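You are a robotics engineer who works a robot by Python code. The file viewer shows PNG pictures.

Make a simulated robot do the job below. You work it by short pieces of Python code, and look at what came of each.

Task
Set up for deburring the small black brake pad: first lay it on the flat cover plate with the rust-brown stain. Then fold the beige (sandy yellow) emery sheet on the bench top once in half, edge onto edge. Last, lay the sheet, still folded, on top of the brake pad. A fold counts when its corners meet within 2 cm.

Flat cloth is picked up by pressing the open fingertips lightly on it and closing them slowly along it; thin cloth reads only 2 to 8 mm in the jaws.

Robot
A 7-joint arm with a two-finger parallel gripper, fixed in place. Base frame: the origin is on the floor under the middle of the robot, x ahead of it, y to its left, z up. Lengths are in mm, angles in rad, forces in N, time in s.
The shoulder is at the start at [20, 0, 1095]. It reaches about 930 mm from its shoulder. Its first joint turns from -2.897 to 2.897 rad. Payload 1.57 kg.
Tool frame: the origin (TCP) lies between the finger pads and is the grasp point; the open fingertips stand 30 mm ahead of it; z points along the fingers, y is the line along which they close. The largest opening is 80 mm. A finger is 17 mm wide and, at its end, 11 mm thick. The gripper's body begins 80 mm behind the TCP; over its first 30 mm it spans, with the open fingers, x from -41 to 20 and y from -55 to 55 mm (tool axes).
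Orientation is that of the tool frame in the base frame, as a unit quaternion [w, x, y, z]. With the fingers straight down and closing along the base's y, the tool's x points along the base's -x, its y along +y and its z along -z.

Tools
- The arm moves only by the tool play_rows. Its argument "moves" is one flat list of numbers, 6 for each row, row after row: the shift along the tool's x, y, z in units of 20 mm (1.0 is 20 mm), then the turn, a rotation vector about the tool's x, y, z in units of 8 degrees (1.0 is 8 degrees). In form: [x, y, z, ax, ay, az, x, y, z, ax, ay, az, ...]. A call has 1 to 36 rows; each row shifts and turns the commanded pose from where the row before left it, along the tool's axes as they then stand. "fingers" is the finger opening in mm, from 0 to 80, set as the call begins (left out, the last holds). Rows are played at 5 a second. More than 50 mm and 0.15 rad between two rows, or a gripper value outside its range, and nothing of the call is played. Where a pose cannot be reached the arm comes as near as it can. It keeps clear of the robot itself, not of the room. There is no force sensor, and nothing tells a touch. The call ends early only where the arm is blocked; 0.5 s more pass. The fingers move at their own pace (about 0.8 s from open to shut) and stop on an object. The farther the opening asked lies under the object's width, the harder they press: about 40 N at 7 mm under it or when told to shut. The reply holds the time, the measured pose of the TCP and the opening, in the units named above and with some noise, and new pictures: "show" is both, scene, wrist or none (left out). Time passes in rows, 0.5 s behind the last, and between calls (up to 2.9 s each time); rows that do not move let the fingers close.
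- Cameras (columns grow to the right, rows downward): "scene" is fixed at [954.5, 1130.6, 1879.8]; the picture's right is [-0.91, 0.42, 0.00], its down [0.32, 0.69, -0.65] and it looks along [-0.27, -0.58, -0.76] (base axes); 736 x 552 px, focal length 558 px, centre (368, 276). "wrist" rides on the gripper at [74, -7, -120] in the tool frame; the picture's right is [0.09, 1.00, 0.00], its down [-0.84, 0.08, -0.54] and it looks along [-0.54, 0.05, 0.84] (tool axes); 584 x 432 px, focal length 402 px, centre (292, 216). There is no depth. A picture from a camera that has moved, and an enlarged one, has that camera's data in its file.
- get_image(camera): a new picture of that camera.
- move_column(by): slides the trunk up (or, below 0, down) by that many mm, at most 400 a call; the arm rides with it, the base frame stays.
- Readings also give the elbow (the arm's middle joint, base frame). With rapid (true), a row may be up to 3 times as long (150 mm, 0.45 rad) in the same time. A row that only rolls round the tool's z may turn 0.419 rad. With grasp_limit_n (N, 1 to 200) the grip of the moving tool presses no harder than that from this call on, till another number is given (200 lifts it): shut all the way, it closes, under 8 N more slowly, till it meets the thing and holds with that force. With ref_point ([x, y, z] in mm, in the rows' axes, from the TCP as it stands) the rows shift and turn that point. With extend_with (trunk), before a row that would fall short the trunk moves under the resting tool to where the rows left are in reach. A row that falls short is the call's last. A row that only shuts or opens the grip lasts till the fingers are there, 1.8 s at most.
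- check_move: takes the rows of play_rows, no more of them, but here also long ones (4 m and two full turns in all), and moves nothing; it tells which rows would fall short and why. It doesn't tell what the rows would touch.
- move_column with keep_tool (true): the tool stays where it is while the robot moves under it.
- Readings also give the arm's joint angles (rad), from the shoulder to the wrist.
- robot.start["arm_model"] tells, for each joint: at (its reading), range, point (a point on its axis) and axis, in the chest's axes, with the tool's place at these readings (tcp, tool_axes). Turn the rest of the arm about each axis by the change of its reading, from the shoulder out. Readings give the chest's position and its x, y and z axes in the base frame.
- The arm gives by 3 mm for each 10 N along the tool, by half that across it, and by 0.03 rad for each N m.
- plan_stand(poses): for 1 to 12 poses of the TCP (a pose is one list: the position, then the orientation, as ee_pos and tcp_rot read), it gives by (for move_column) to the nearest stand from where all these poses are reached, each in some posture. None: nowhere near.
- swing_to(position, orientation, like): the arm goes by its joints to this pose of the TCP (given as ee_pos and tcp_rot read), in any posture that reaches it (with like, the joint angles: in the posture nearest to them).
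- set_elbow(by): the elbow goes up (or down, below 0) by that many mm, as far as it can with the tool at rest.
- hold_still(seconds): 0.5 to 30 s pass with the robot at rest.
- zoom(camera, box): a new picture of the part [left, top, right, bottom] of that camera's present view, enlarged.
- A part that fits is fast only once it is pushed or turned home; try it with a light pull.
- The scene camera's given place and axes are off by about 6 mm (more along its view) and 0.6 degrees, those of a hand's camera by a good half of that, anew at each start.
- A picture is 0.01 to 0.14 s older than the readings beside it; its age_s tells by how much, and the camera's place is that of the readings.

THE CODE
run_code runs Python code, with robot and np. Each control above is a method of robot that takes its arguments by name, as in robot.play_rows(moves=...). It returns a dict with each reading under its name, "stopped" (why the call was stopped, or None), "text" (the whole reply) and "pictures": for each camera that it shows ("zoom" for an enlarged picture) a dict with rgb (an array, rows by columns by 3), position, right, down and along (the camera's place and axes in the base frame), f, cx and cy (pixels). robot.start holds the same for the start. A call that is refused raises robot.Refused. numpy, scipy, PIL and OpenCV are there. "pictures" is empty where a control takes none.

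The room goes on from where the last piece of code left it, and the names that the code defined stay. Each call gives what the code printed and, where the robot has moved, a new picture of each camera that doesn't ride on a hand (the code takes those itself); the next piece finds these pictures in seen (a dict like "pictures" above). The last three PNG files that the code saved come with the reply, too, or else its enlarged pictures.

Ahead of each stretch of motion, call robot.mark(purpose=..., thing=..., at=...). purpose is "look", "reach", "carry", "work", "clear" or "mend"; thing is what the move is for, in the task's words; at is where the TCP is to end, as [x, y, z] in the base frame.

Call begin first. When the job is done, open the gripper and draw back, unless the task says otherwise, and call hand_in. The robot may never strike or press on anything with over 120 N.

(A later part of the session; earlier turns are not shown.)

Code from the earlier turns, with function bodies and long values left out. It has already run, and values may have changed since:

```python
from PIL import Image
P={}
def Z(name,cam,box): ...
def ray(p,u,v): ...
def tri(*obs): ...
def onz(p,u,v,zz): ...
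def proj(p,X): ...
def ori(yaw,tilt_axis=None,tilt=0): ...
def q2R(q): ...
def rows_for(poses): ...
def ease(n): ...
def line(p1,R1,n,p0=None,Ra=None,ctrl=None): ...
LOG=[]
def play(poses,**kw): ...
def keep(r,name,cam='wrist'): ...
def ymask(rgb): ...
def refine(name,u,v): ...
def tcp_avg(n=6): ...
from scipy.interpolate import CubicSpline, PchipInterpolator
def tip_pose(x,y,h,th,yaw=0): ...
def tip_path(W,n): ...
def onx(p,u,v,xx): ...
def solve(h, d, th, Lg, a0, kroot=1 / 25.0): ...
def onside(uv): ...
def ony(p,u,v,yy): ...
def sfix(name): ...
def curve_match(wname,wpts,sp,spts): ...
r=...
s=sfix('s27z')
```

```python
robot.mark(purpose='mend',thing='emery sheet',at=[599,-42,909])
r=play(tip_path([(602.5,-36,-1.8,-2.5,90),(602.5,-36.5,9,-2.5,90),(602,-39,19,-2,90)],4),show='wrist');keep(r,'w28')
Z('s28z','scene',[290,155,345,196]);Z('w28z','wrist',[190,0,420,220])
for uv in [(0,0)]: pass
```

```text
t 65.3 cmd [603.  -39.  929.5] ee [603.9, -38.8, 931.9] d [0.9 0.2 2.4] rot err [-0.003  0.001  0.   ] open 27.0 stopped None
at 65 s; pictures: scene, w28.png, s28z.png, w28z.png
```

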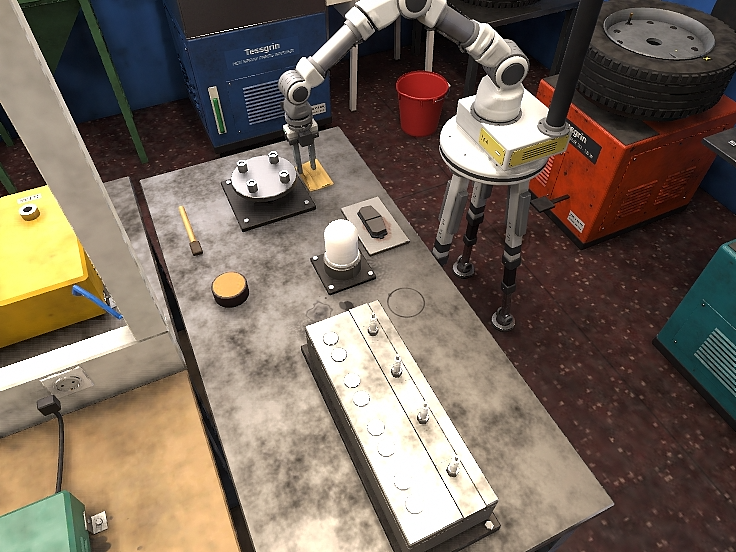

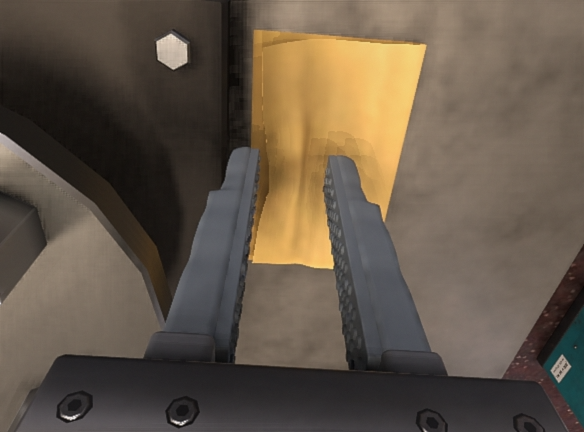

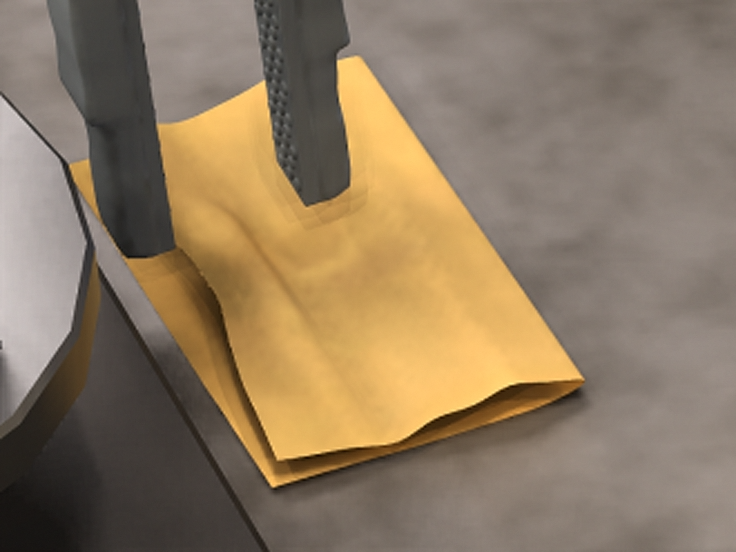

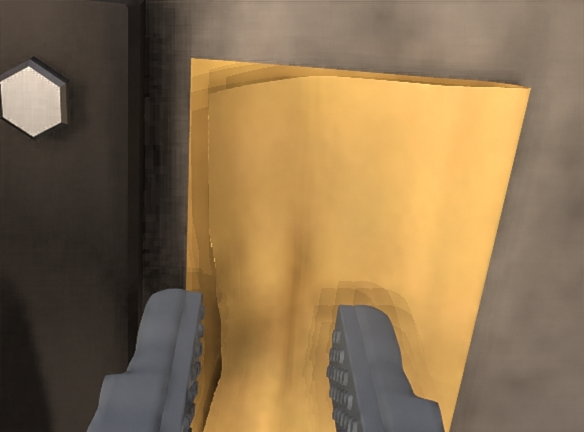

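```python
robot.mark(purpose='work',thing='emery sheet',at=[595,-50,910])
r=play(tip_path([(602,-39,19,-2,90),(599,-48,17,-1,90),(599,-50,9,-1,90),(599,-50,-0.8,-1,90)],6),fingers=23,show='wrist');keep(r,'w29')
Z('w29z','wrist',[190,40,420,220])
r=play(tip_path([(599,-50,-0.8,-1,90),(594,-50,-0.8,-1,90)],3),fingers=13,grasp_limit_n=7.5,show='wrist');keep(r,'w30')
Z('s30z','scene',[290,155,345,196]);Z('w30z','wrist',[190,40,420,220])
```

```text
t 66.8 cmd [599.5 -50.  909.7] ee [599.7, -49.6, 912.0] d [0.2 0.4 2.3] rot err [-0.002  0.003  0.   ] open 23.2 stopped None
t 67.9 cmd [594.5 -50.  909.7] ee [594.1, -49.0, 911.7] d [-0.4  1.   2. ] rot err [0.002 0.001 0.   ] open 11.9 stopped None
at 68 s; pictures: scene, w30.png, s30z.png, w30z.png
```

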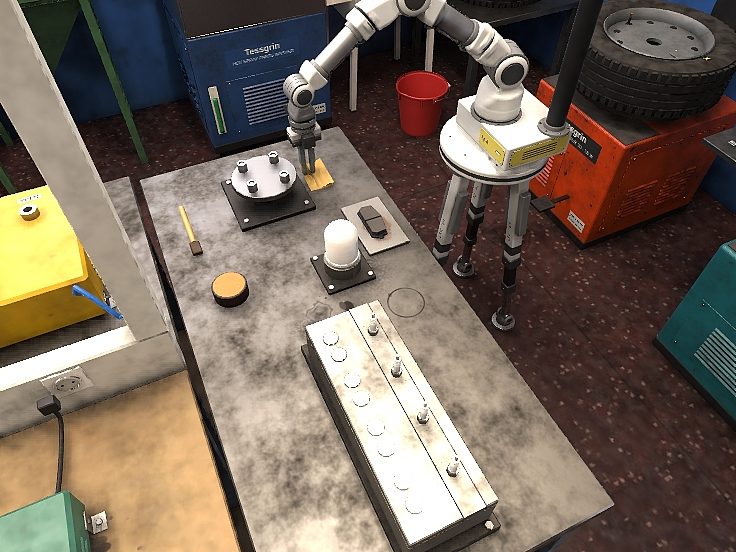

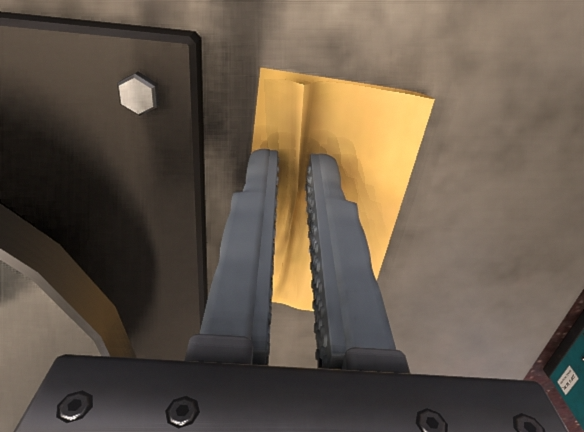

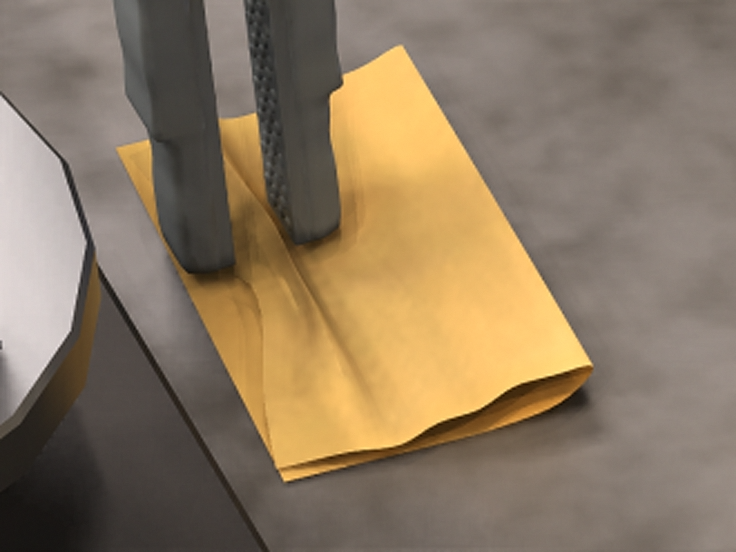

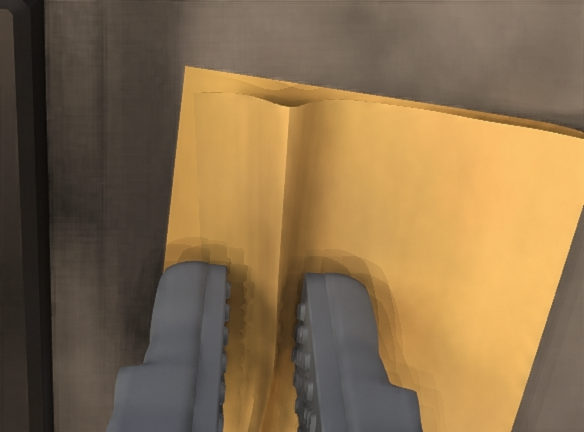

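```python
a=P['w29z']['rgb'];b=P['w30z']['rgb']
Image.fromarray(np.concatenate([a,b],1)).save('cmp.png')
print(onz('w30z',185,66,880.5),onz('w30z',194,94,882),onz('w30z',289,106,888),onz('w30',434,98,884),onz('w28z',191,58,880.5),onz('w28z',530,88,886))
s=sfix('s30z');print(onz(s,285,483,880.5),onz(s,117,149,880.5),onz(s,593,368,886))
for n in (-2,-1): print(LOG[n][2]['tcp_rot'],q2R(LOG[n][2]['tcp_rot']).apply([0,1,0]))
```

```text
[608.7 -88.9 880.5] [607.1 -85.3 882. ] [593.  -86.4 888. ] [544.1 -84.7 884. ] [621.3 -87.6 880.5] [554.5 -88.7 886. ]
[616.4  26.1 880.5] [609.8 -87.6 880.5] [548.8  25.9 886. ]
[0.008, 0.707, -0.707, -0.006] [-9.99803960e-01  2.80056571e-05  1.97999996e-02]
[0.006, 0.707, -0.707, -0.005] [-9.99878971e-01  1.10026516e-05  1.55577494e-02]
at 68 s; pictures: cmp.png
```

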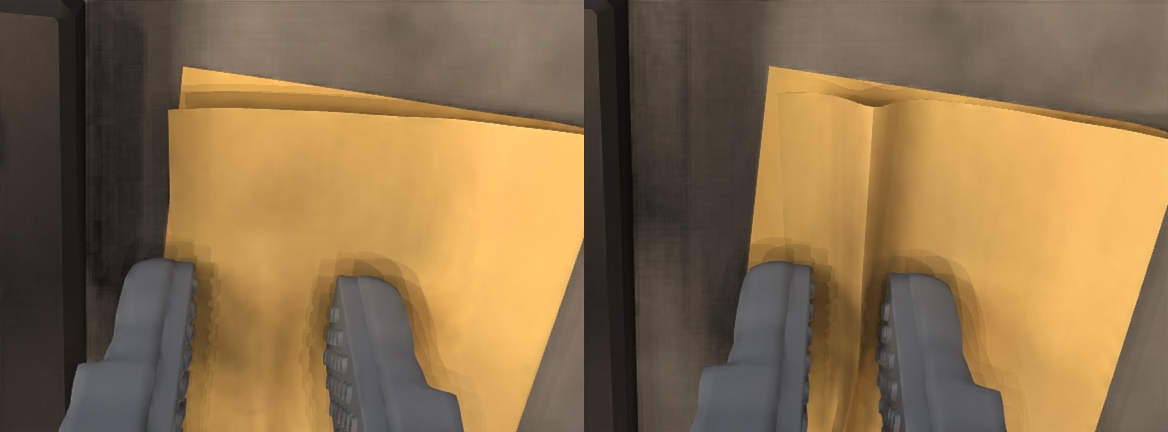

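```python
robot.mark(purpose='reach',thing='emery sheet',at=[596,-36,929])
r=play(tip_path([(594,-50,-0.8,-1,90),(594,-50,11,-1,90),(595,-44,19,-2,90),(596,-36,19,-2,90)],6),show='wrist');keep(r,'w31')
Z('s31z','scene',[290,155,345,196]);Z('w31z','wrist',[190,0,440,280])
```

```text
t 69.4 cmd [597.  -36.  929.5] ee [597.7, -35.3, 930.6] d [0.7 0.7 1.1] rot err [-0.003  0.001  0.   ] open 13.0 stopped None
at 69 s; pictures: scene, w31.png, s31z.png, w31z.png
```

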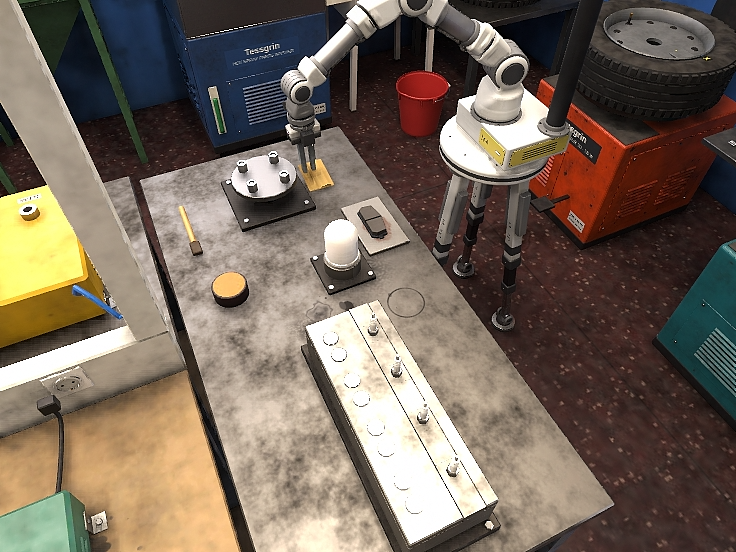

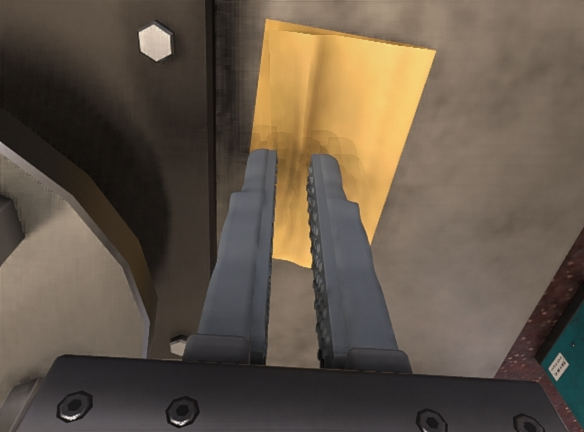

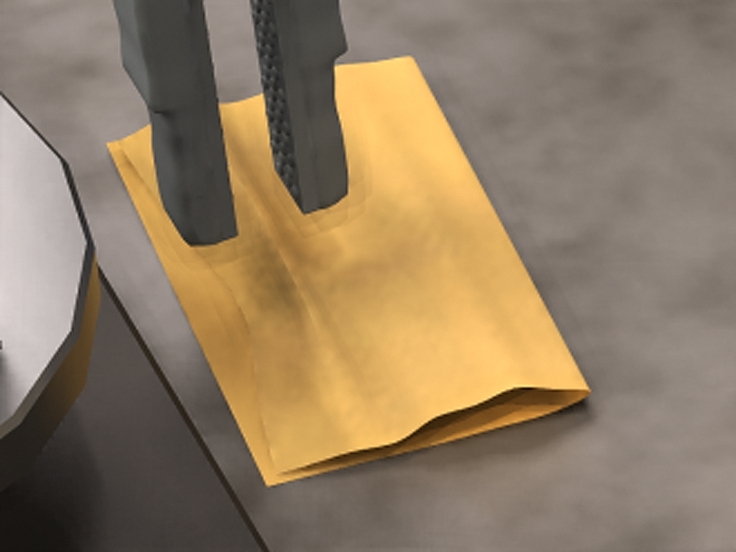

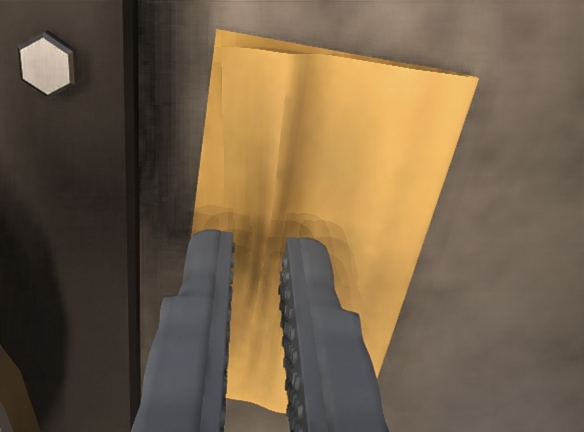

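```python
s=sfix('s31z')
print('bottom',onz('w31z',217,29,880.5),onz('w31z',193,228,880.5),onz(s,269,486,880.5),onz(s,107,143,880.5))
print('top',onz('w31z',222,46,882),onz('w31z',224,150,882),onz('w31z',226,200,882),onz(s,277,473,882))
print('valley',onz('w31z',308,60,884),onz('w31z',280,200,884),'crease',onz('w31z',479,78,884),onz('w31z',378,372,884))
YW=85.5
robot.mark(purpose='reach',thing='emery sheet',at=[601,-36,909])
r=play(tip_path([(596,-36,19,-2,90),(599.5,-36,12,-3,87),(600,-36,5,-3.1,YW),(600,-36,-1.8,-3.1,YW)],6),fingers=23,grasp_limit_n=40,show='wrist');keep(r,'w32')
Z('s32z','scene',[290,155,345,196]);Z('w32z','wrist',[190,20,440,260])
```

```text
bottom [611.1 -89.2 880.5] [615.  -36.1 880.5] [619.7  25.6 880.5] [611.  -90.4 880.5]
top [609.6 -85.7 882. ] [607.5 -60.1 882. ] [606. -46. 882.] [617.3  24.2 882. ]
valley [588.2 -84.7 884. ] [591. -48. 884.] crease [544.  -84.3 884. ] [551.3   9.4 884. ]
t 71.0 cmd [601.6 -36.1 908.7] ee [602.1, -35.4, 911.9] d [0.5 0.7 3.2] rot err [-0.002  0.002 -0.002] open 22.7 stopped None
at 71 s; pictures: scene, w32.png, s32z.png, w32z.png
```

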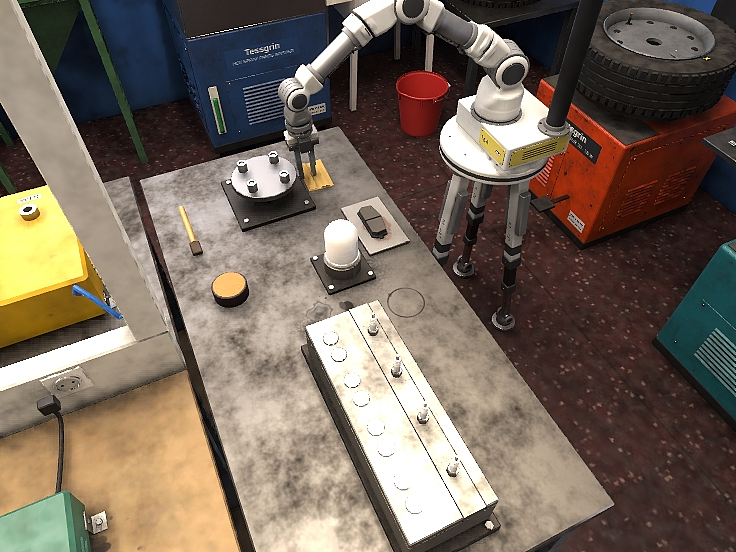

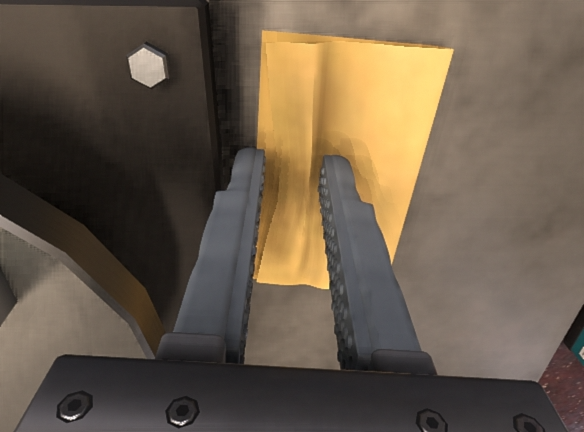

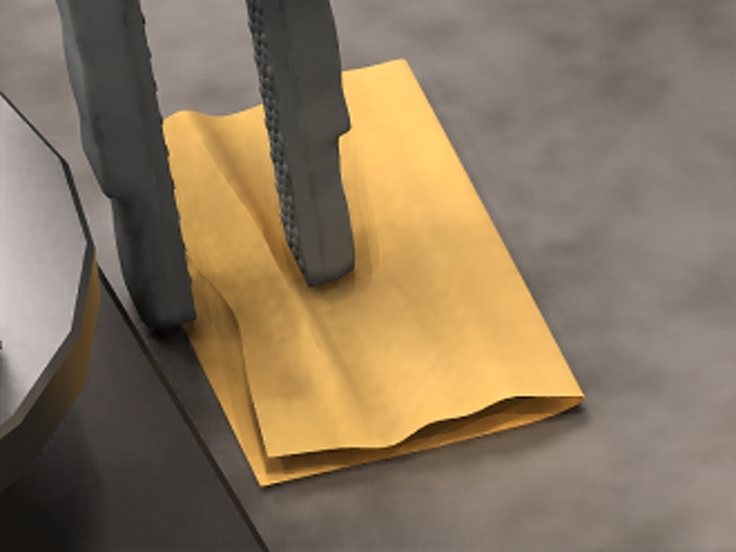

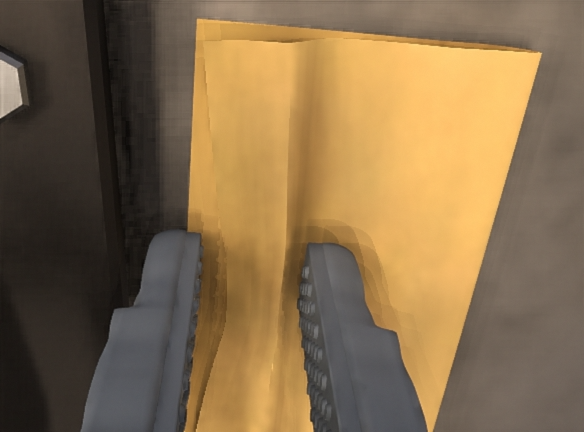

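```python
robot.mark(purpose='work',thing='emery sheet',at=[588,-35,909])
r=play([tip_pose(597.5,-35.8,-1.6,-3.6,YW),tip_pose(595.5,-35.7,-1.5,-4.1,YW),tip_pose(594,-35.5,-1.4,-4.5,YW)],fingers=14,grasp_limit_n=7.5,show='wrist');keep(r,'w33')
Z('s33z','scene',[290,155,345,196]);Z('w33z','wrist',[190,20,440,260])
```

```text
t 72.1 cmd [596.3 -35.7 909. ] ee [597.1, -34.6, 912.0] d [0.8 1.1 3. ] rot err [ 0.005  0.    -0.001] open 11.8 stopped None
at 72 s; pictures: scene, w33.png, s33z.png, w33z.png
```

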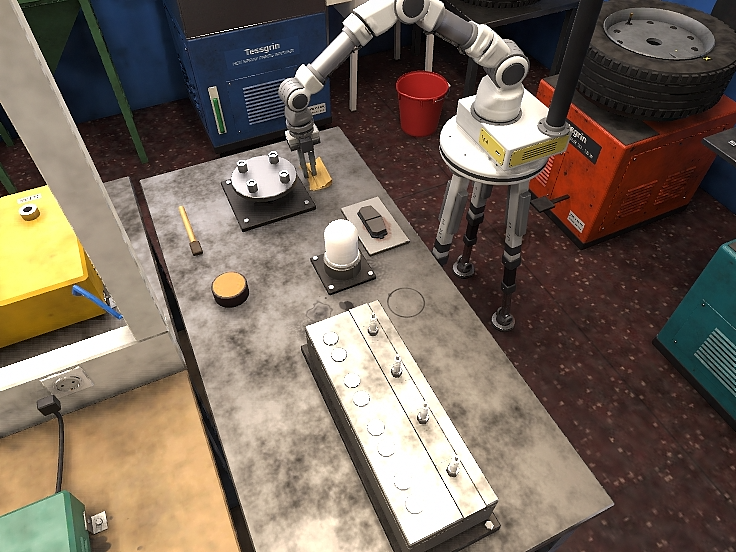

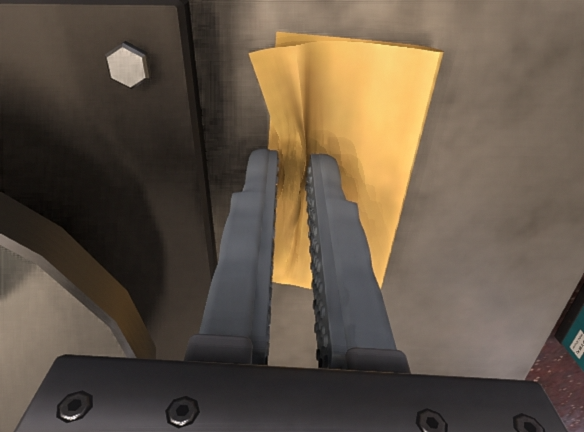

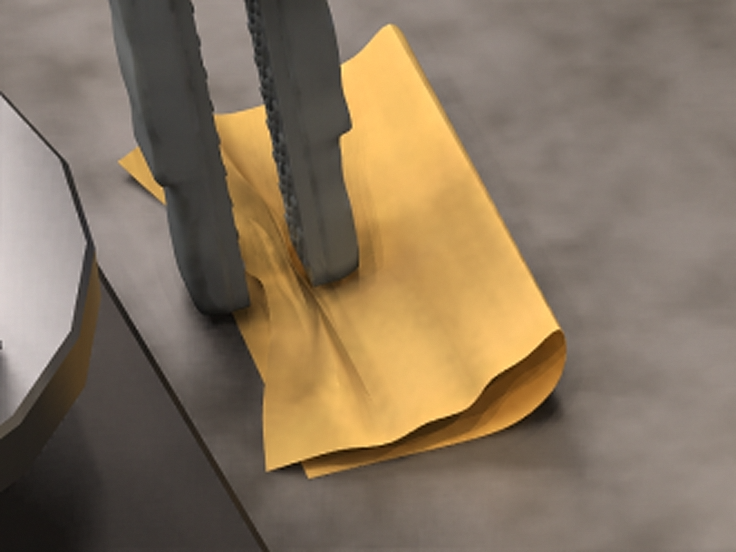

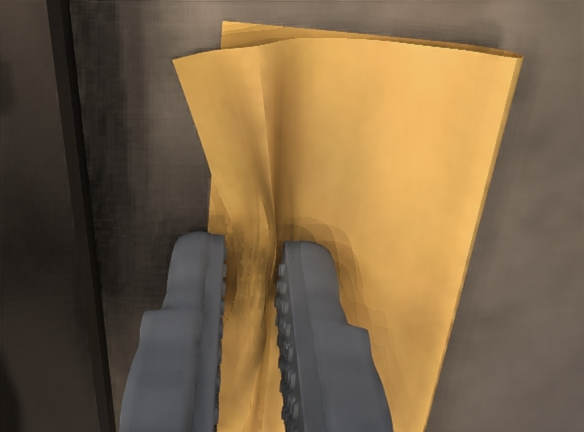

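```python
robot.mark(purpose='mend',thing='emery sheet',at=[595.6,-35.6,909])
r=play([tip_pose(594,-35.5,-1.4,-4.0,YW),tip_pose(594,-35.5,-1.4,-3.4,YW),tip_pose(594,-35.5,-1.4,-3.1,YW)],fingers=23,show='wrist');keep(r,'w34')
Z('s34z','scene',[290,155,345,196]);Z('w34z','wrist',[190,20,440,260])
```

```text
t 72.9 cmd [595.6 -35.6 909.1] ee [595.9, -34.3, 911.3] d [0.3 1.3 2.2] rot err [-0.002  0.002  0.001] open 23.1 stopped None
at 73 s; pictures: scene, w34.png, s34z.png, w34z.png
```

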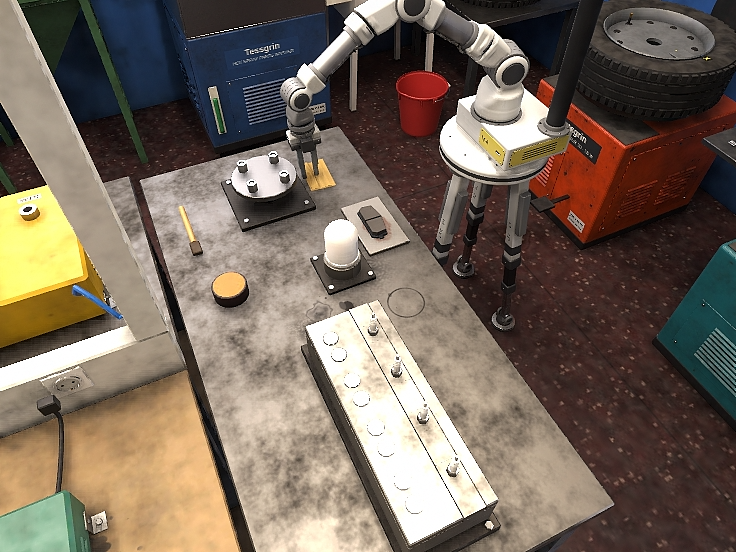

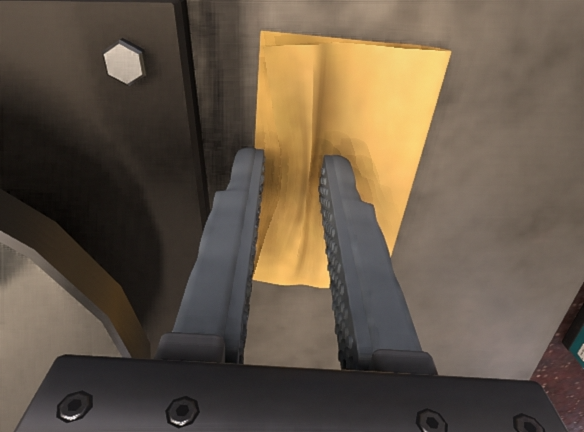

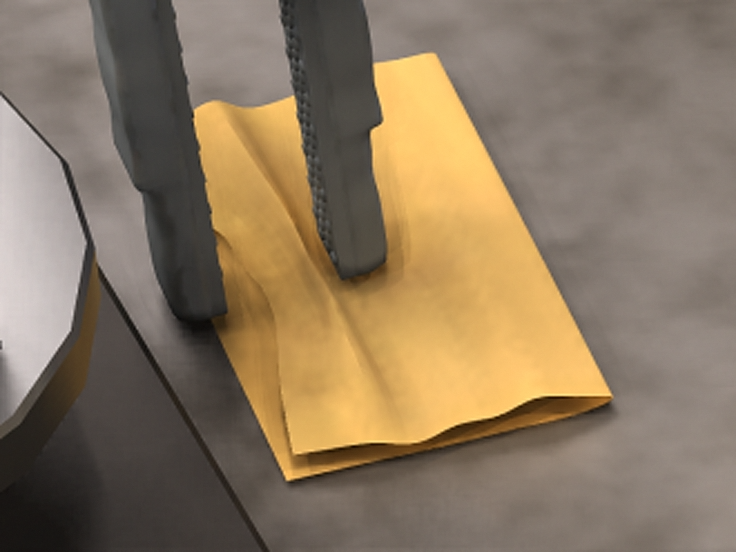

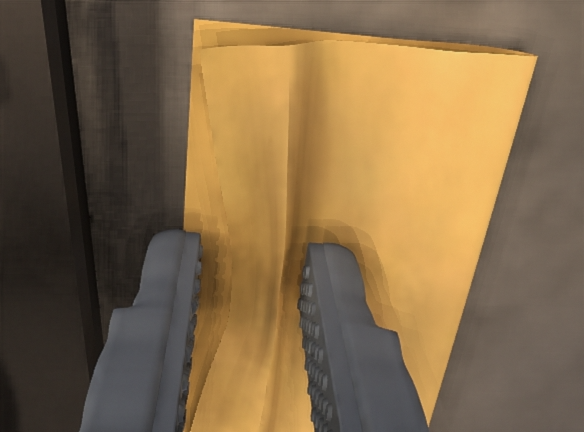

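```python
T0=879
print('near edge W',[onz('w0',*uv,T0) for uv in [(0,88),(290,112),(583,138)]],[onz('w1',*uv,T0) for uv in [(338,0),(388,140)]],[onz('w2',*uv,T0) for uv in [(370,0),(440,200)]],[onz('w5',*uv,T0) for uv in [(547,0),(447,268)]])
print('-y end W',[onz('w13',*uv,T0) for uv in [(100,0),(148,350)]],[onz('w11',*uv,T0) for uv in [(167,0),(183,280)]])
s=sfix('s_wide');print('scene',[onz(s,*uv,T0) for uv in [(418,20),(428,24),(0,131),(735,435)]])
Z('s_end','scene',[150,30,470,270]);Z('s_rob','scene',[380,60,600,340])
print(LOG[-1][2]['text'])
```

```text
near edge W [array([ 431.9, -141.2,  879. ]), array([429.9, 111. , 879. ]), array([429.4, 384.1, 879. ])] [array([432.6, -54.3, 879. ]), array([435.7,  27.2, 879. ])] [array([433.9, -61.1, 879. ]), array([435.6,  26.7, 879. ])] [array([435.4, 149.4, 879. ]), array([433.6, 275.2, 879. ])]
-y end W [array([ 492.7, -213.4,  879. ]), array([ 861.1, -219.6,  879. ])] [array([ 496.7, -220.2,  879. ]), array([ 822.3, -226.4,  879. ])]
scene [array([ 439.4, -218.2,  879. ]), array([ 433.1, -207.8,  879. ]), array([ 857.8, -222.3,  879. ]), array([430.4, 394.4, 879. ])]
time_s: 72.9
ee_pos: [595.9, -34.3, 911.3]
tcp_rot: [-0.02, -0.678, 0.734, 0.02]
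opening: 23.1
joint angles: [0.19, 0.86, 0.218, 1.342, -0.195, 1.016, -1.426]
elbow: [310.8, -48.2, 1304.3]
joints allow a turn about the tool's z of: [5.061, -1.92]
trunk travel left (down, up): [-275.0, 205.0]
chest position: [0.2, 0.2, 1094.5]
chest axes: [[1.0, 0.0, 0.0003], [0.0, 1.0, 0.0], [-0.0003, 0.0, 1.0]]
at 73 s; pictures: s_end.png, s_rob.png
```

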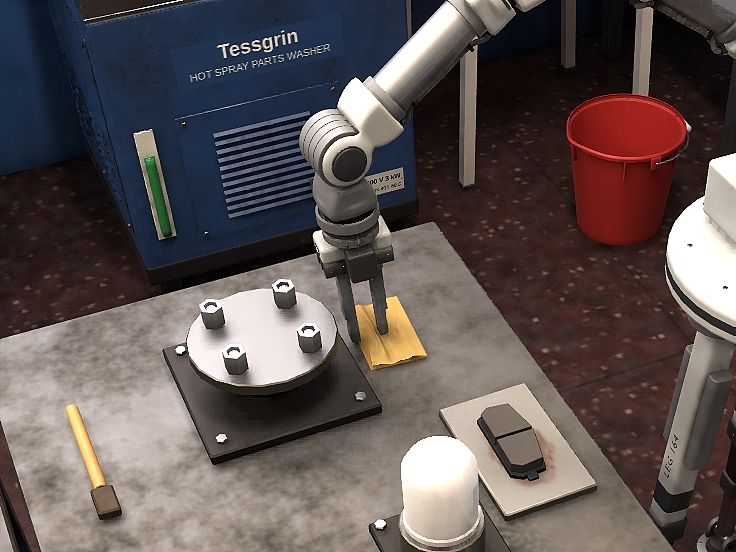

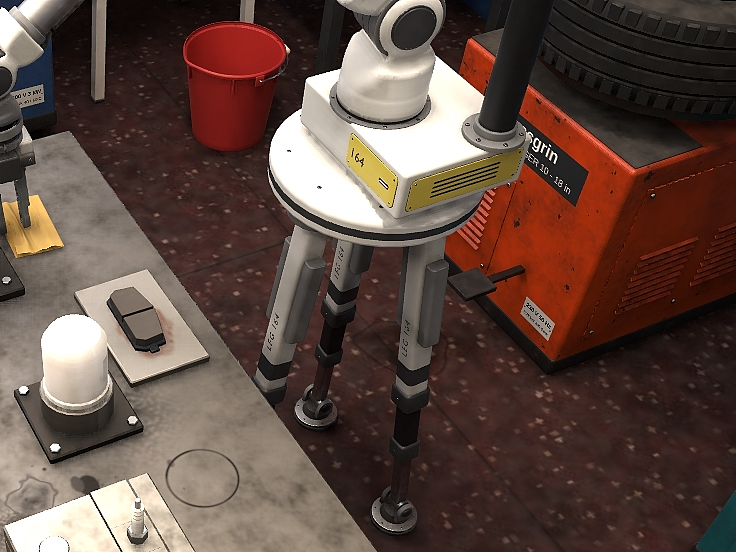

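```python
s=sfix('s_end')
print('washer foot',onz(s,152,283,0),onz(s,415,217,0),'sink leg',onz(s,467,186,0),'bucket',onz(s,615,240,0))
print('pad top',[onz('w6',*uv,908) for uv in [(242,60),(274,47),(326,61),(331,162),(303,239),(256,239),(241,229),(241,158)]])
print('pad tab',[onz('w6',*uv,894) for uv in [(277,18),(304,20),(239,45),(330,43),(337,156)]])
sp=sfix('s7')
print(tri(('w6',242,60),(sp,364,355)),tri(('w6',326,61),(sp,411,337)),tri(('w6',303,239),(sp,470,430)),tri(('w6',256,239),(sp,433,442)))
def chk(poses): print(robot.check_move(moves=rows_for(poses))['text'])
for xg in (470,490,510):
    chk([tip_pose(xg+20,-190,0,0,88),tip_pose(xg+20,-200,50,0,80),tip_pose(xg,-240,50,-35,40),tip_pose(xg,-270,15,-68,0),tip_pose(xg,-230,0,-68,0),tip_pose(xg,-200,70,-68,0),tip_pose(505,165,70,-68,0),tip_pose(505,165,28,-68,0)])
```

```text
washer foot [  663.9 -1453.3     0. ] [   -0.  -1434.4     0. ] sink leg [ -172.6 -1502.5     0. ] bucket [ -405.7 -1138.2     0. ]
pad top [array([541.5, 174.1, 908. ]), array([528.4, 168.3, 908. ]), array([506.8, 172.4, 908. ]), array([499.6, 217.8, 908. ]), array([509.5, 263.6, 908. ]), array([534.7, 265.1, 908. ]), array([542.6, 259.1, 908. ]), array([542.3, 218.3, 908. ])]
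pad tab [array([528. , 159.2, 894. ]), array([516.5, 159.3, 894. ]), array([544.2, 170.9, 894. ]), array([504.5, 167.7, 894. ]), array([495. , 220.8, 894. ])]
(array([542. , 174.3, 906.4]), [0.4, 0.4]) (array([507.3, 172.4, 907.1]), [0.7, 0.7]) (array([510.1, 264.4, 906.6]), [0.7, 0.7]) (array([535.7, 265. , 907.5]), [1.1, 1.1])
every row is in reach
every row is in reach
would fall short: row 4 (row 4: joint 6 at its end (1 is at the shoulder); short by 44.0 mm and 0.611 rad; another posture of the arm reaches the last pose; with extend_with the robot looks for a place from which the rows are in reach)
at 73 s; pictures: scene
```

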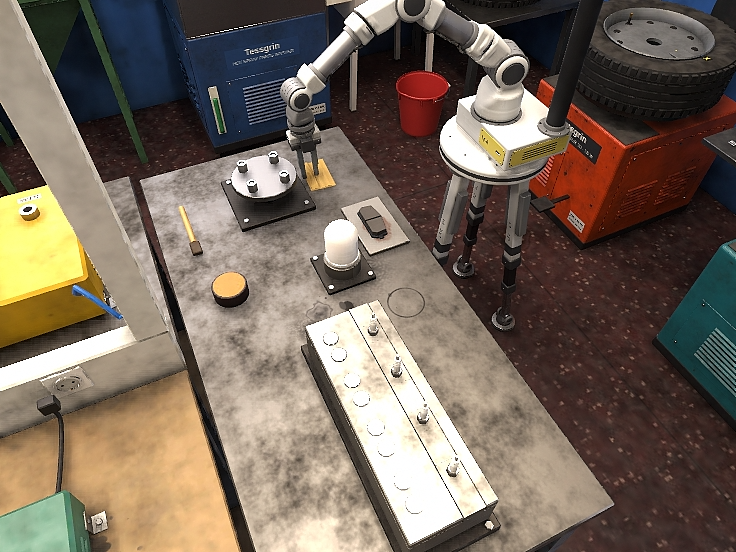

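```python
Wd=[(594,-35.5,-1.4,-3.1,YW),(507.5,-194.5,-1.4,-3.1,90)]
Ws=[(507.5,-194.5,-1.4,-3.1,90),(507.5,-195,22,-3,88),(497,-212,50,-10,45),(480,-243,55,-35,6),(472,-270,35,-62,0),(472,-270,8,-72,0)]
pd=tip_path(Wd,13);ps=tip_path(Ws,22)
chk(pd+ps+[tip_pose(472,-234,2,-72,0)])
chk(pd+ps+[tip_pose(472,-270,8,-80,0)])
robot.mark(purpose='carry',thing='emery sheet',at=[509,-194.5,909])
r=play(pd,show='wrist');keep(r,'w35')
Z('s35z','scene',[285,115,365,175])
```

```text
every row is in reach
would fall short: row 36 (row 36: joint 6 at its end (1 is at the shoulder); short by 4.0 mm and 0.122 rad; no clear posture reaches the last pose from here; it does with the tool turned by [0.0, -0.087, -0.524] rad about the base axes; with extend_with the robot looks for a place from which the rows are in reach)
t 75.9 cmd [ 509.1 -194.5  909.1] ee [509.1, -194.6, 911.2] d [-0.  -0.1  2.1] rot err [ 0.006 -0.     0.006] open 23.0 stopped None
at 76 s; pictures: scene, w35.png, s35z.png
```

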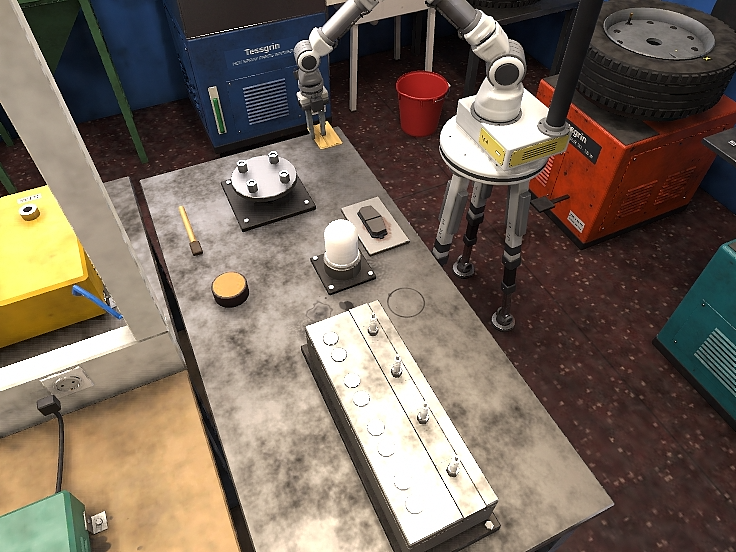

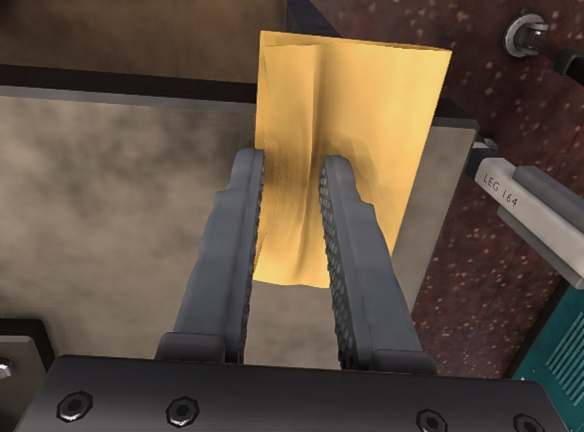

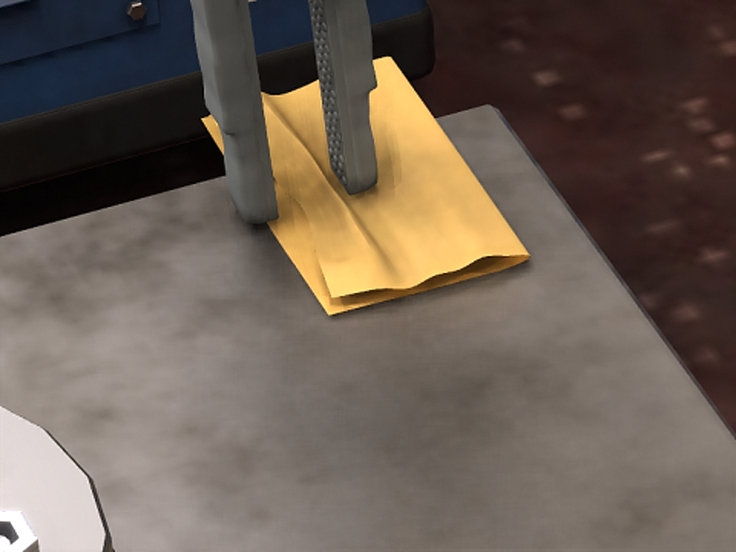

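```python
print('sheet end',onz('w35',261,31,880.5),onz('w35',451,51,882),'bench edge',onz('w35',240,111,879),onz('w35',450,128,879),onz('w35',240,103,877))
s=sfix('s35z');print(onz(s,330,316,880.5),onz(s,530,258,882),onz(s,389,57,882),onz(s,202,119,880.5),onz(s,492,105,879))
for th,yw in ((-68,-6),(-70,-6),(-72,-6),(-75,-6)):
    Ws=[(507.5,-194.5,-1.4,-3.1,90),(507.5,-195,22,-3,88),(497,-212,50,-10,45),(480,-243,55,-35,4),(471,-266,32,-60,yw),(470,-264,7,th,yw)]
    ps=tip_path(Ws,22);print(th,yw,max(np.linalg.norm(np.array(rows_for(ps)).reshape(-1,6)[:,3:],axis=1))*np.radians(8),end=' ')
    chk(ps+[tip_pose(473,-234,2,th,yw)])
```

```text
sheet end [ 523.5 -245.7  880.5] [ 455.3 -244.9  882. ] bench edge [ 530.3 -216.5  879. ] [ 445.3 -215.5  879. ] [ 530.5 -219.   877. ]
[ 524.8 -131.8  880.5] [ 456.4 -130.6  882. ] [ 455.2 -251.3  882. ] [ 523.5 -247.3  880.5] [ 433.2 -215.9  879. ]
-68 -6 0.2084029366663345 every row is in reach
-70 -6 0.20869941347840618 every row is in reach
-72 -6 0.20898177317765676 every row is in reach
-75 -6 0.20937861199391802 every row is in reach
at 76 s; pictures: scene
```

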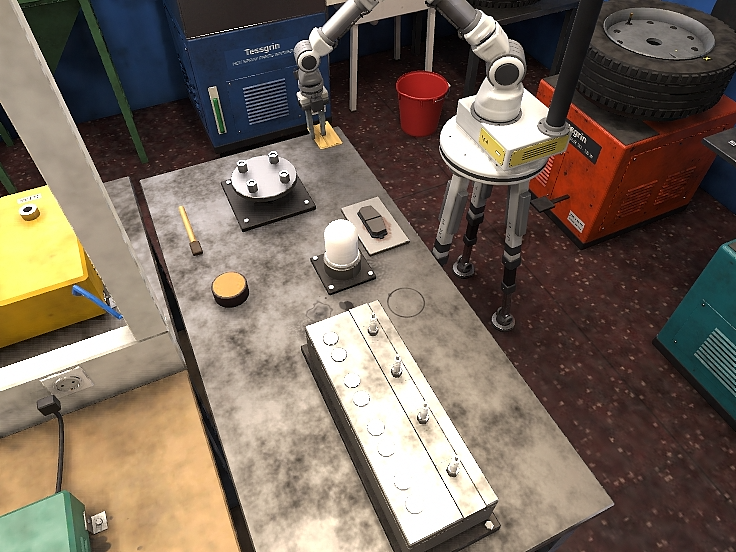

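```python
def tip_path(W,n,wr=0.3):
    W=np.array(W,float);s=np.r_[0,np.cumsum(np.linalg.norm(np.diff(W[:,:3],axis=0),axis=1)+wr*np.linalg.norm(np.diff(W[:,3:],axis=0),axis=1))]
    f=PchipInterpolator(s/s[-1],W);return [tip_pose(*f(min(t,1))) for t in ease(n)]
def maxrot(ps): return max(np.linalg.norm(np.array(rows_for(ps)).reshape(-1,6)[:,3:],axis=1))*np.radians(8)
Ws=[(507.5,-194.5,-1.4,-3.1,90),(507.5,-195,22,-3.5,87),(497,-212,50,-14,45),(480,-243,55,-38,6),(471,-268,34,-62,-6),(470,-266,10,-72,-6)]
ps=tip_path(Ws,26,1.5);print(maxrot(ps));chk(ps)
robot.mark(purpose='reach',thing='emery sheet',at=[float(v) for v in tip_pose(473,-232,2,-72,-6)[0]])
r=play(ps,show='wrist');keep(r,'w36');print(r['joint angles'])
Z('s36z','scene',[285,95,375,162])
```

```text
0.14244694940531502
every row is in reach
t 81.6 cmd [ 467.  -294.4  899.8] ee [466.6, -294.7, 899.4] d [-0.4 -0.3 -0.4] rot err [-0.003  0.003 -0.001] open 23.0 stopped None
[0.955, 1.388, 0.216, 0.78, 0.654, 1.904, -0.805]
at 82 s; pictures: scene, w36.png, s36z.png
```

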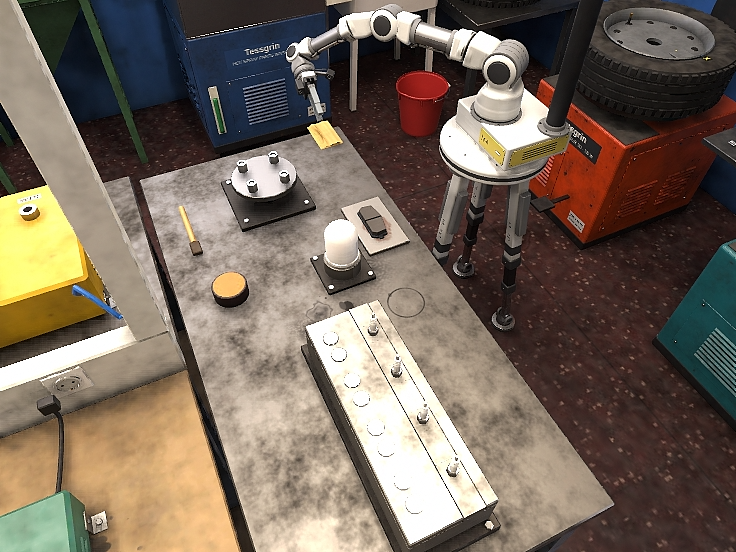

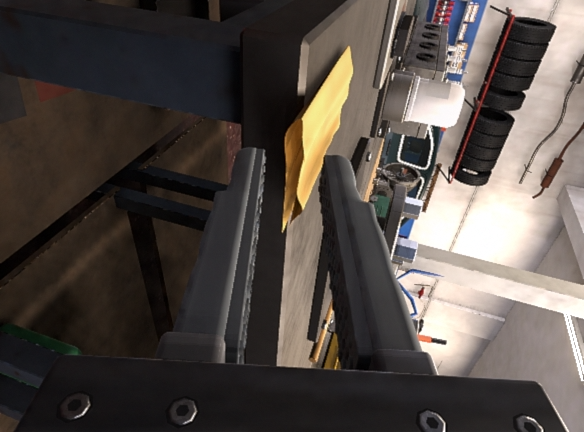

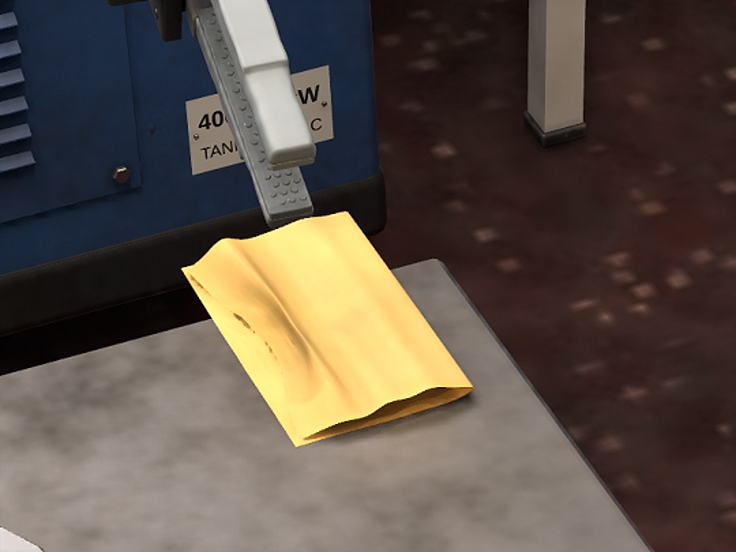

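```python
Z('w36z','wrist',[230,30,400,250])
s=sfix('s36z')
print(tri((s,181,268),('w36',283,232)),tri((s,347,211),('w36',286,131)),tri((s,473,388),('w36',350,45)))
for uv in [(283,232),(285,190),(284,150),(286,131),(300,160),(297,200)]: print(ony('w36',*uv,-246))
print(onz(s,297,446,880.5),onz(s,181,268,880.5))
```

```text
(array([ 523.2, -246.3,  882.6]), [0.2, 0.2]) (array([ 456.7, -254.1,  883.4]), [3.0, 3.0]) (array([ 455.2, -130.9,  884.5]), [0.3, 0.3])
[ 523.7 -246.   882.5]
[ 496.2 -246.   882.2]
[ 474.  -246.   880.5]
[ 464.2 -246.   880.9]
[ 477.4 -246.   888.5]
[ 500.4 -246.   888.8]
[ 523.5 -131.5  880.5] [ 522.2 -249.   880.5]
at 82 s; pictures: w36z.png
```

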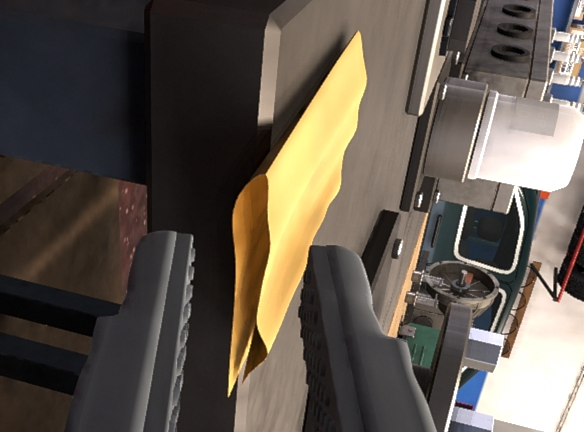

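```python
TH,YA=-72,-6
r=play(tip_path([(470,-266,10,TH,YA),(471.3,-254,3.5,TH,YA),(473.5,-231,2.5,TH,YA)],6),show='wrist');keep(r,'w37')
Z('w37z','wrist',[220,40,400,260]);Z('s37z','scene',[295,105,355,150])
```

```text
t 83.0 cmd [ 470.5 -259.4  892.3] ee [471.2, -258.4, 893.8] d [0.7 1.  1.5] rot err [-0.     0.002 -0.004] open 23.0 stopped None
at 83 s; pictures: scene, w37.png, w37z.png, s37z.png
```

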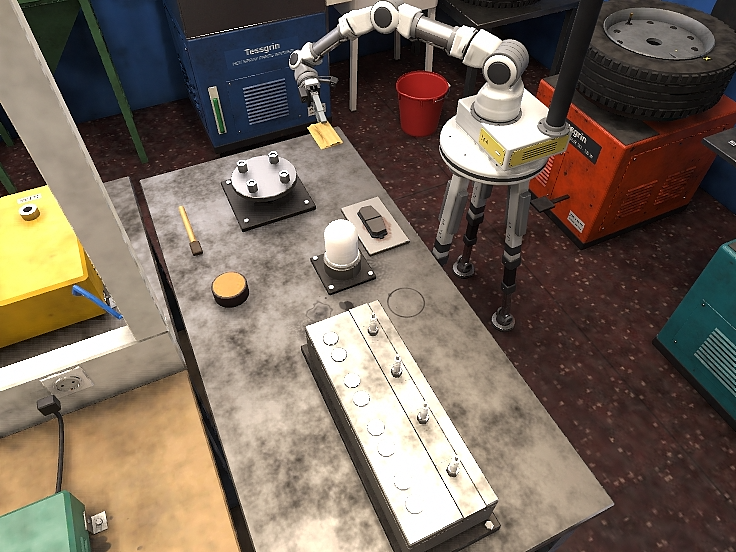

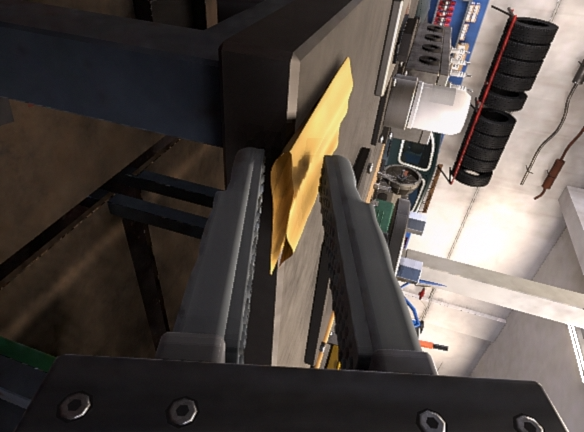

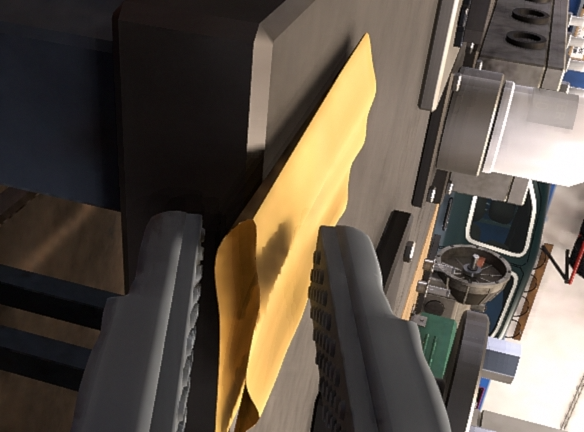

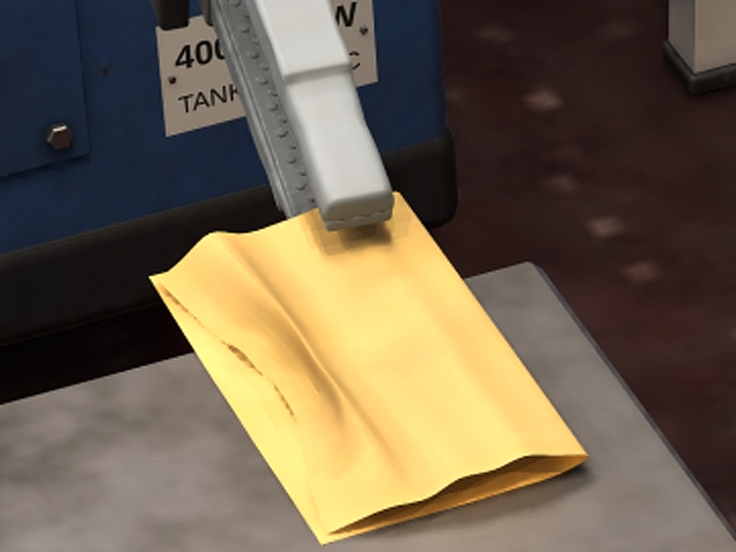

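```python
robot.mark(purpose='carry',thing='emery sheet',at=[float(v) for v in tip_pose(502,164,29,-68,YA)[0]])
path=[tip_pose(473.5,-231+0.2*i,2.5+2.6*i,TH,YA) for i in range(1,8)]
r=play(path,fingers=0,grasp_limit_n=6,show='wrist');keep(r,'w38')
Z('s38z','scene',[295,100,355,150])
```

```text
t 85.2 cmd [ 470.5 -258.   910.5] ee [470.1, -259.1, 911.6] d [-0.4 -1.1  1.1] rot err [ 0.002  0.002 -0.004] open 1.8 stopped None
at 85 s; pictures: scene, w38.png, s38z.png
```

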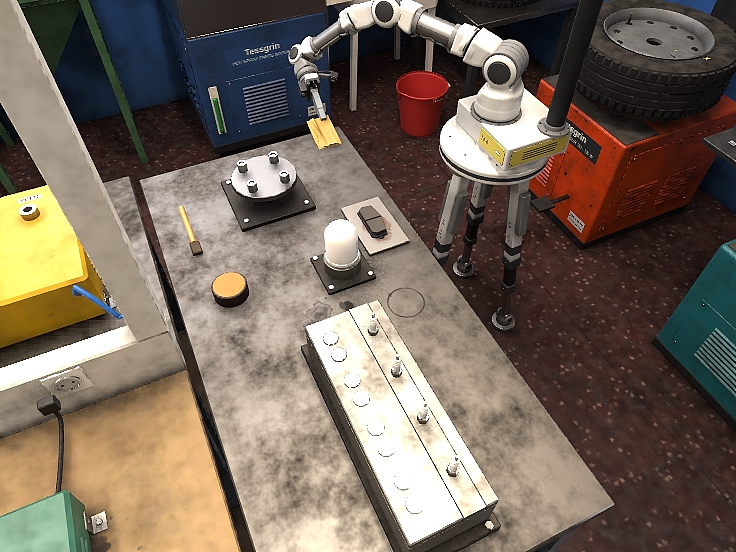

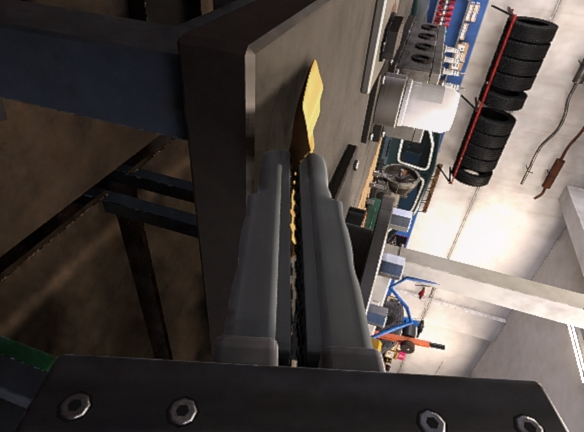

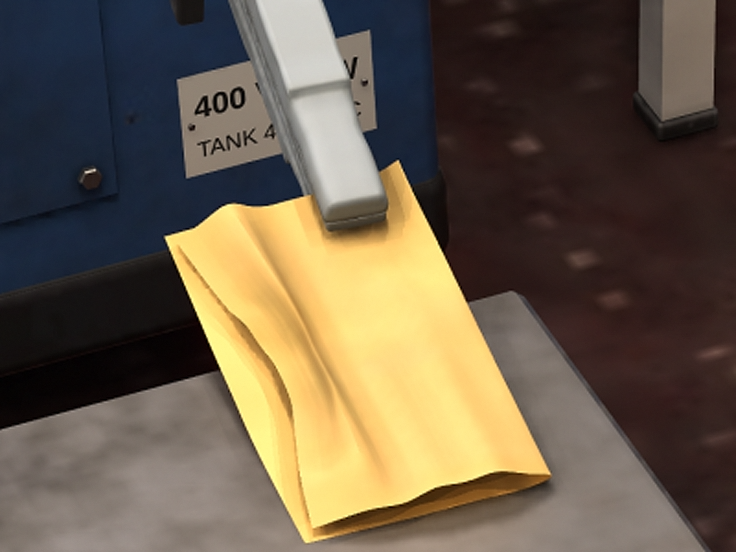

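```python
Wc=[(473.5,-229.6,20.7,TH,YA),(475,-215,70,TH,YA),(484,-110,112,TH,YA),(498,90,112,TH,YA),(502,162,98,TH,YA)]
pc=tip_path(Wc,18);chk(pc+[tip_pose(502,164,29,-70,YA),tip_pose(499,130,29,-70,YA)])
r=play(pc,show='wrist');keep(r,'w39')
Z('s39z','scene',[325,150,425,250])
```

```text
every row is in reach
t 89.3 cmd [499.  133.6 987.8] ee [499.1, 134.1, 988.1] d [0.1 0.5 0.3] rot err [ 0.002  0.002 -0.004] open 1.8 stopped None
at 89 s; pictures: scene, w39.png, s39z.png
```

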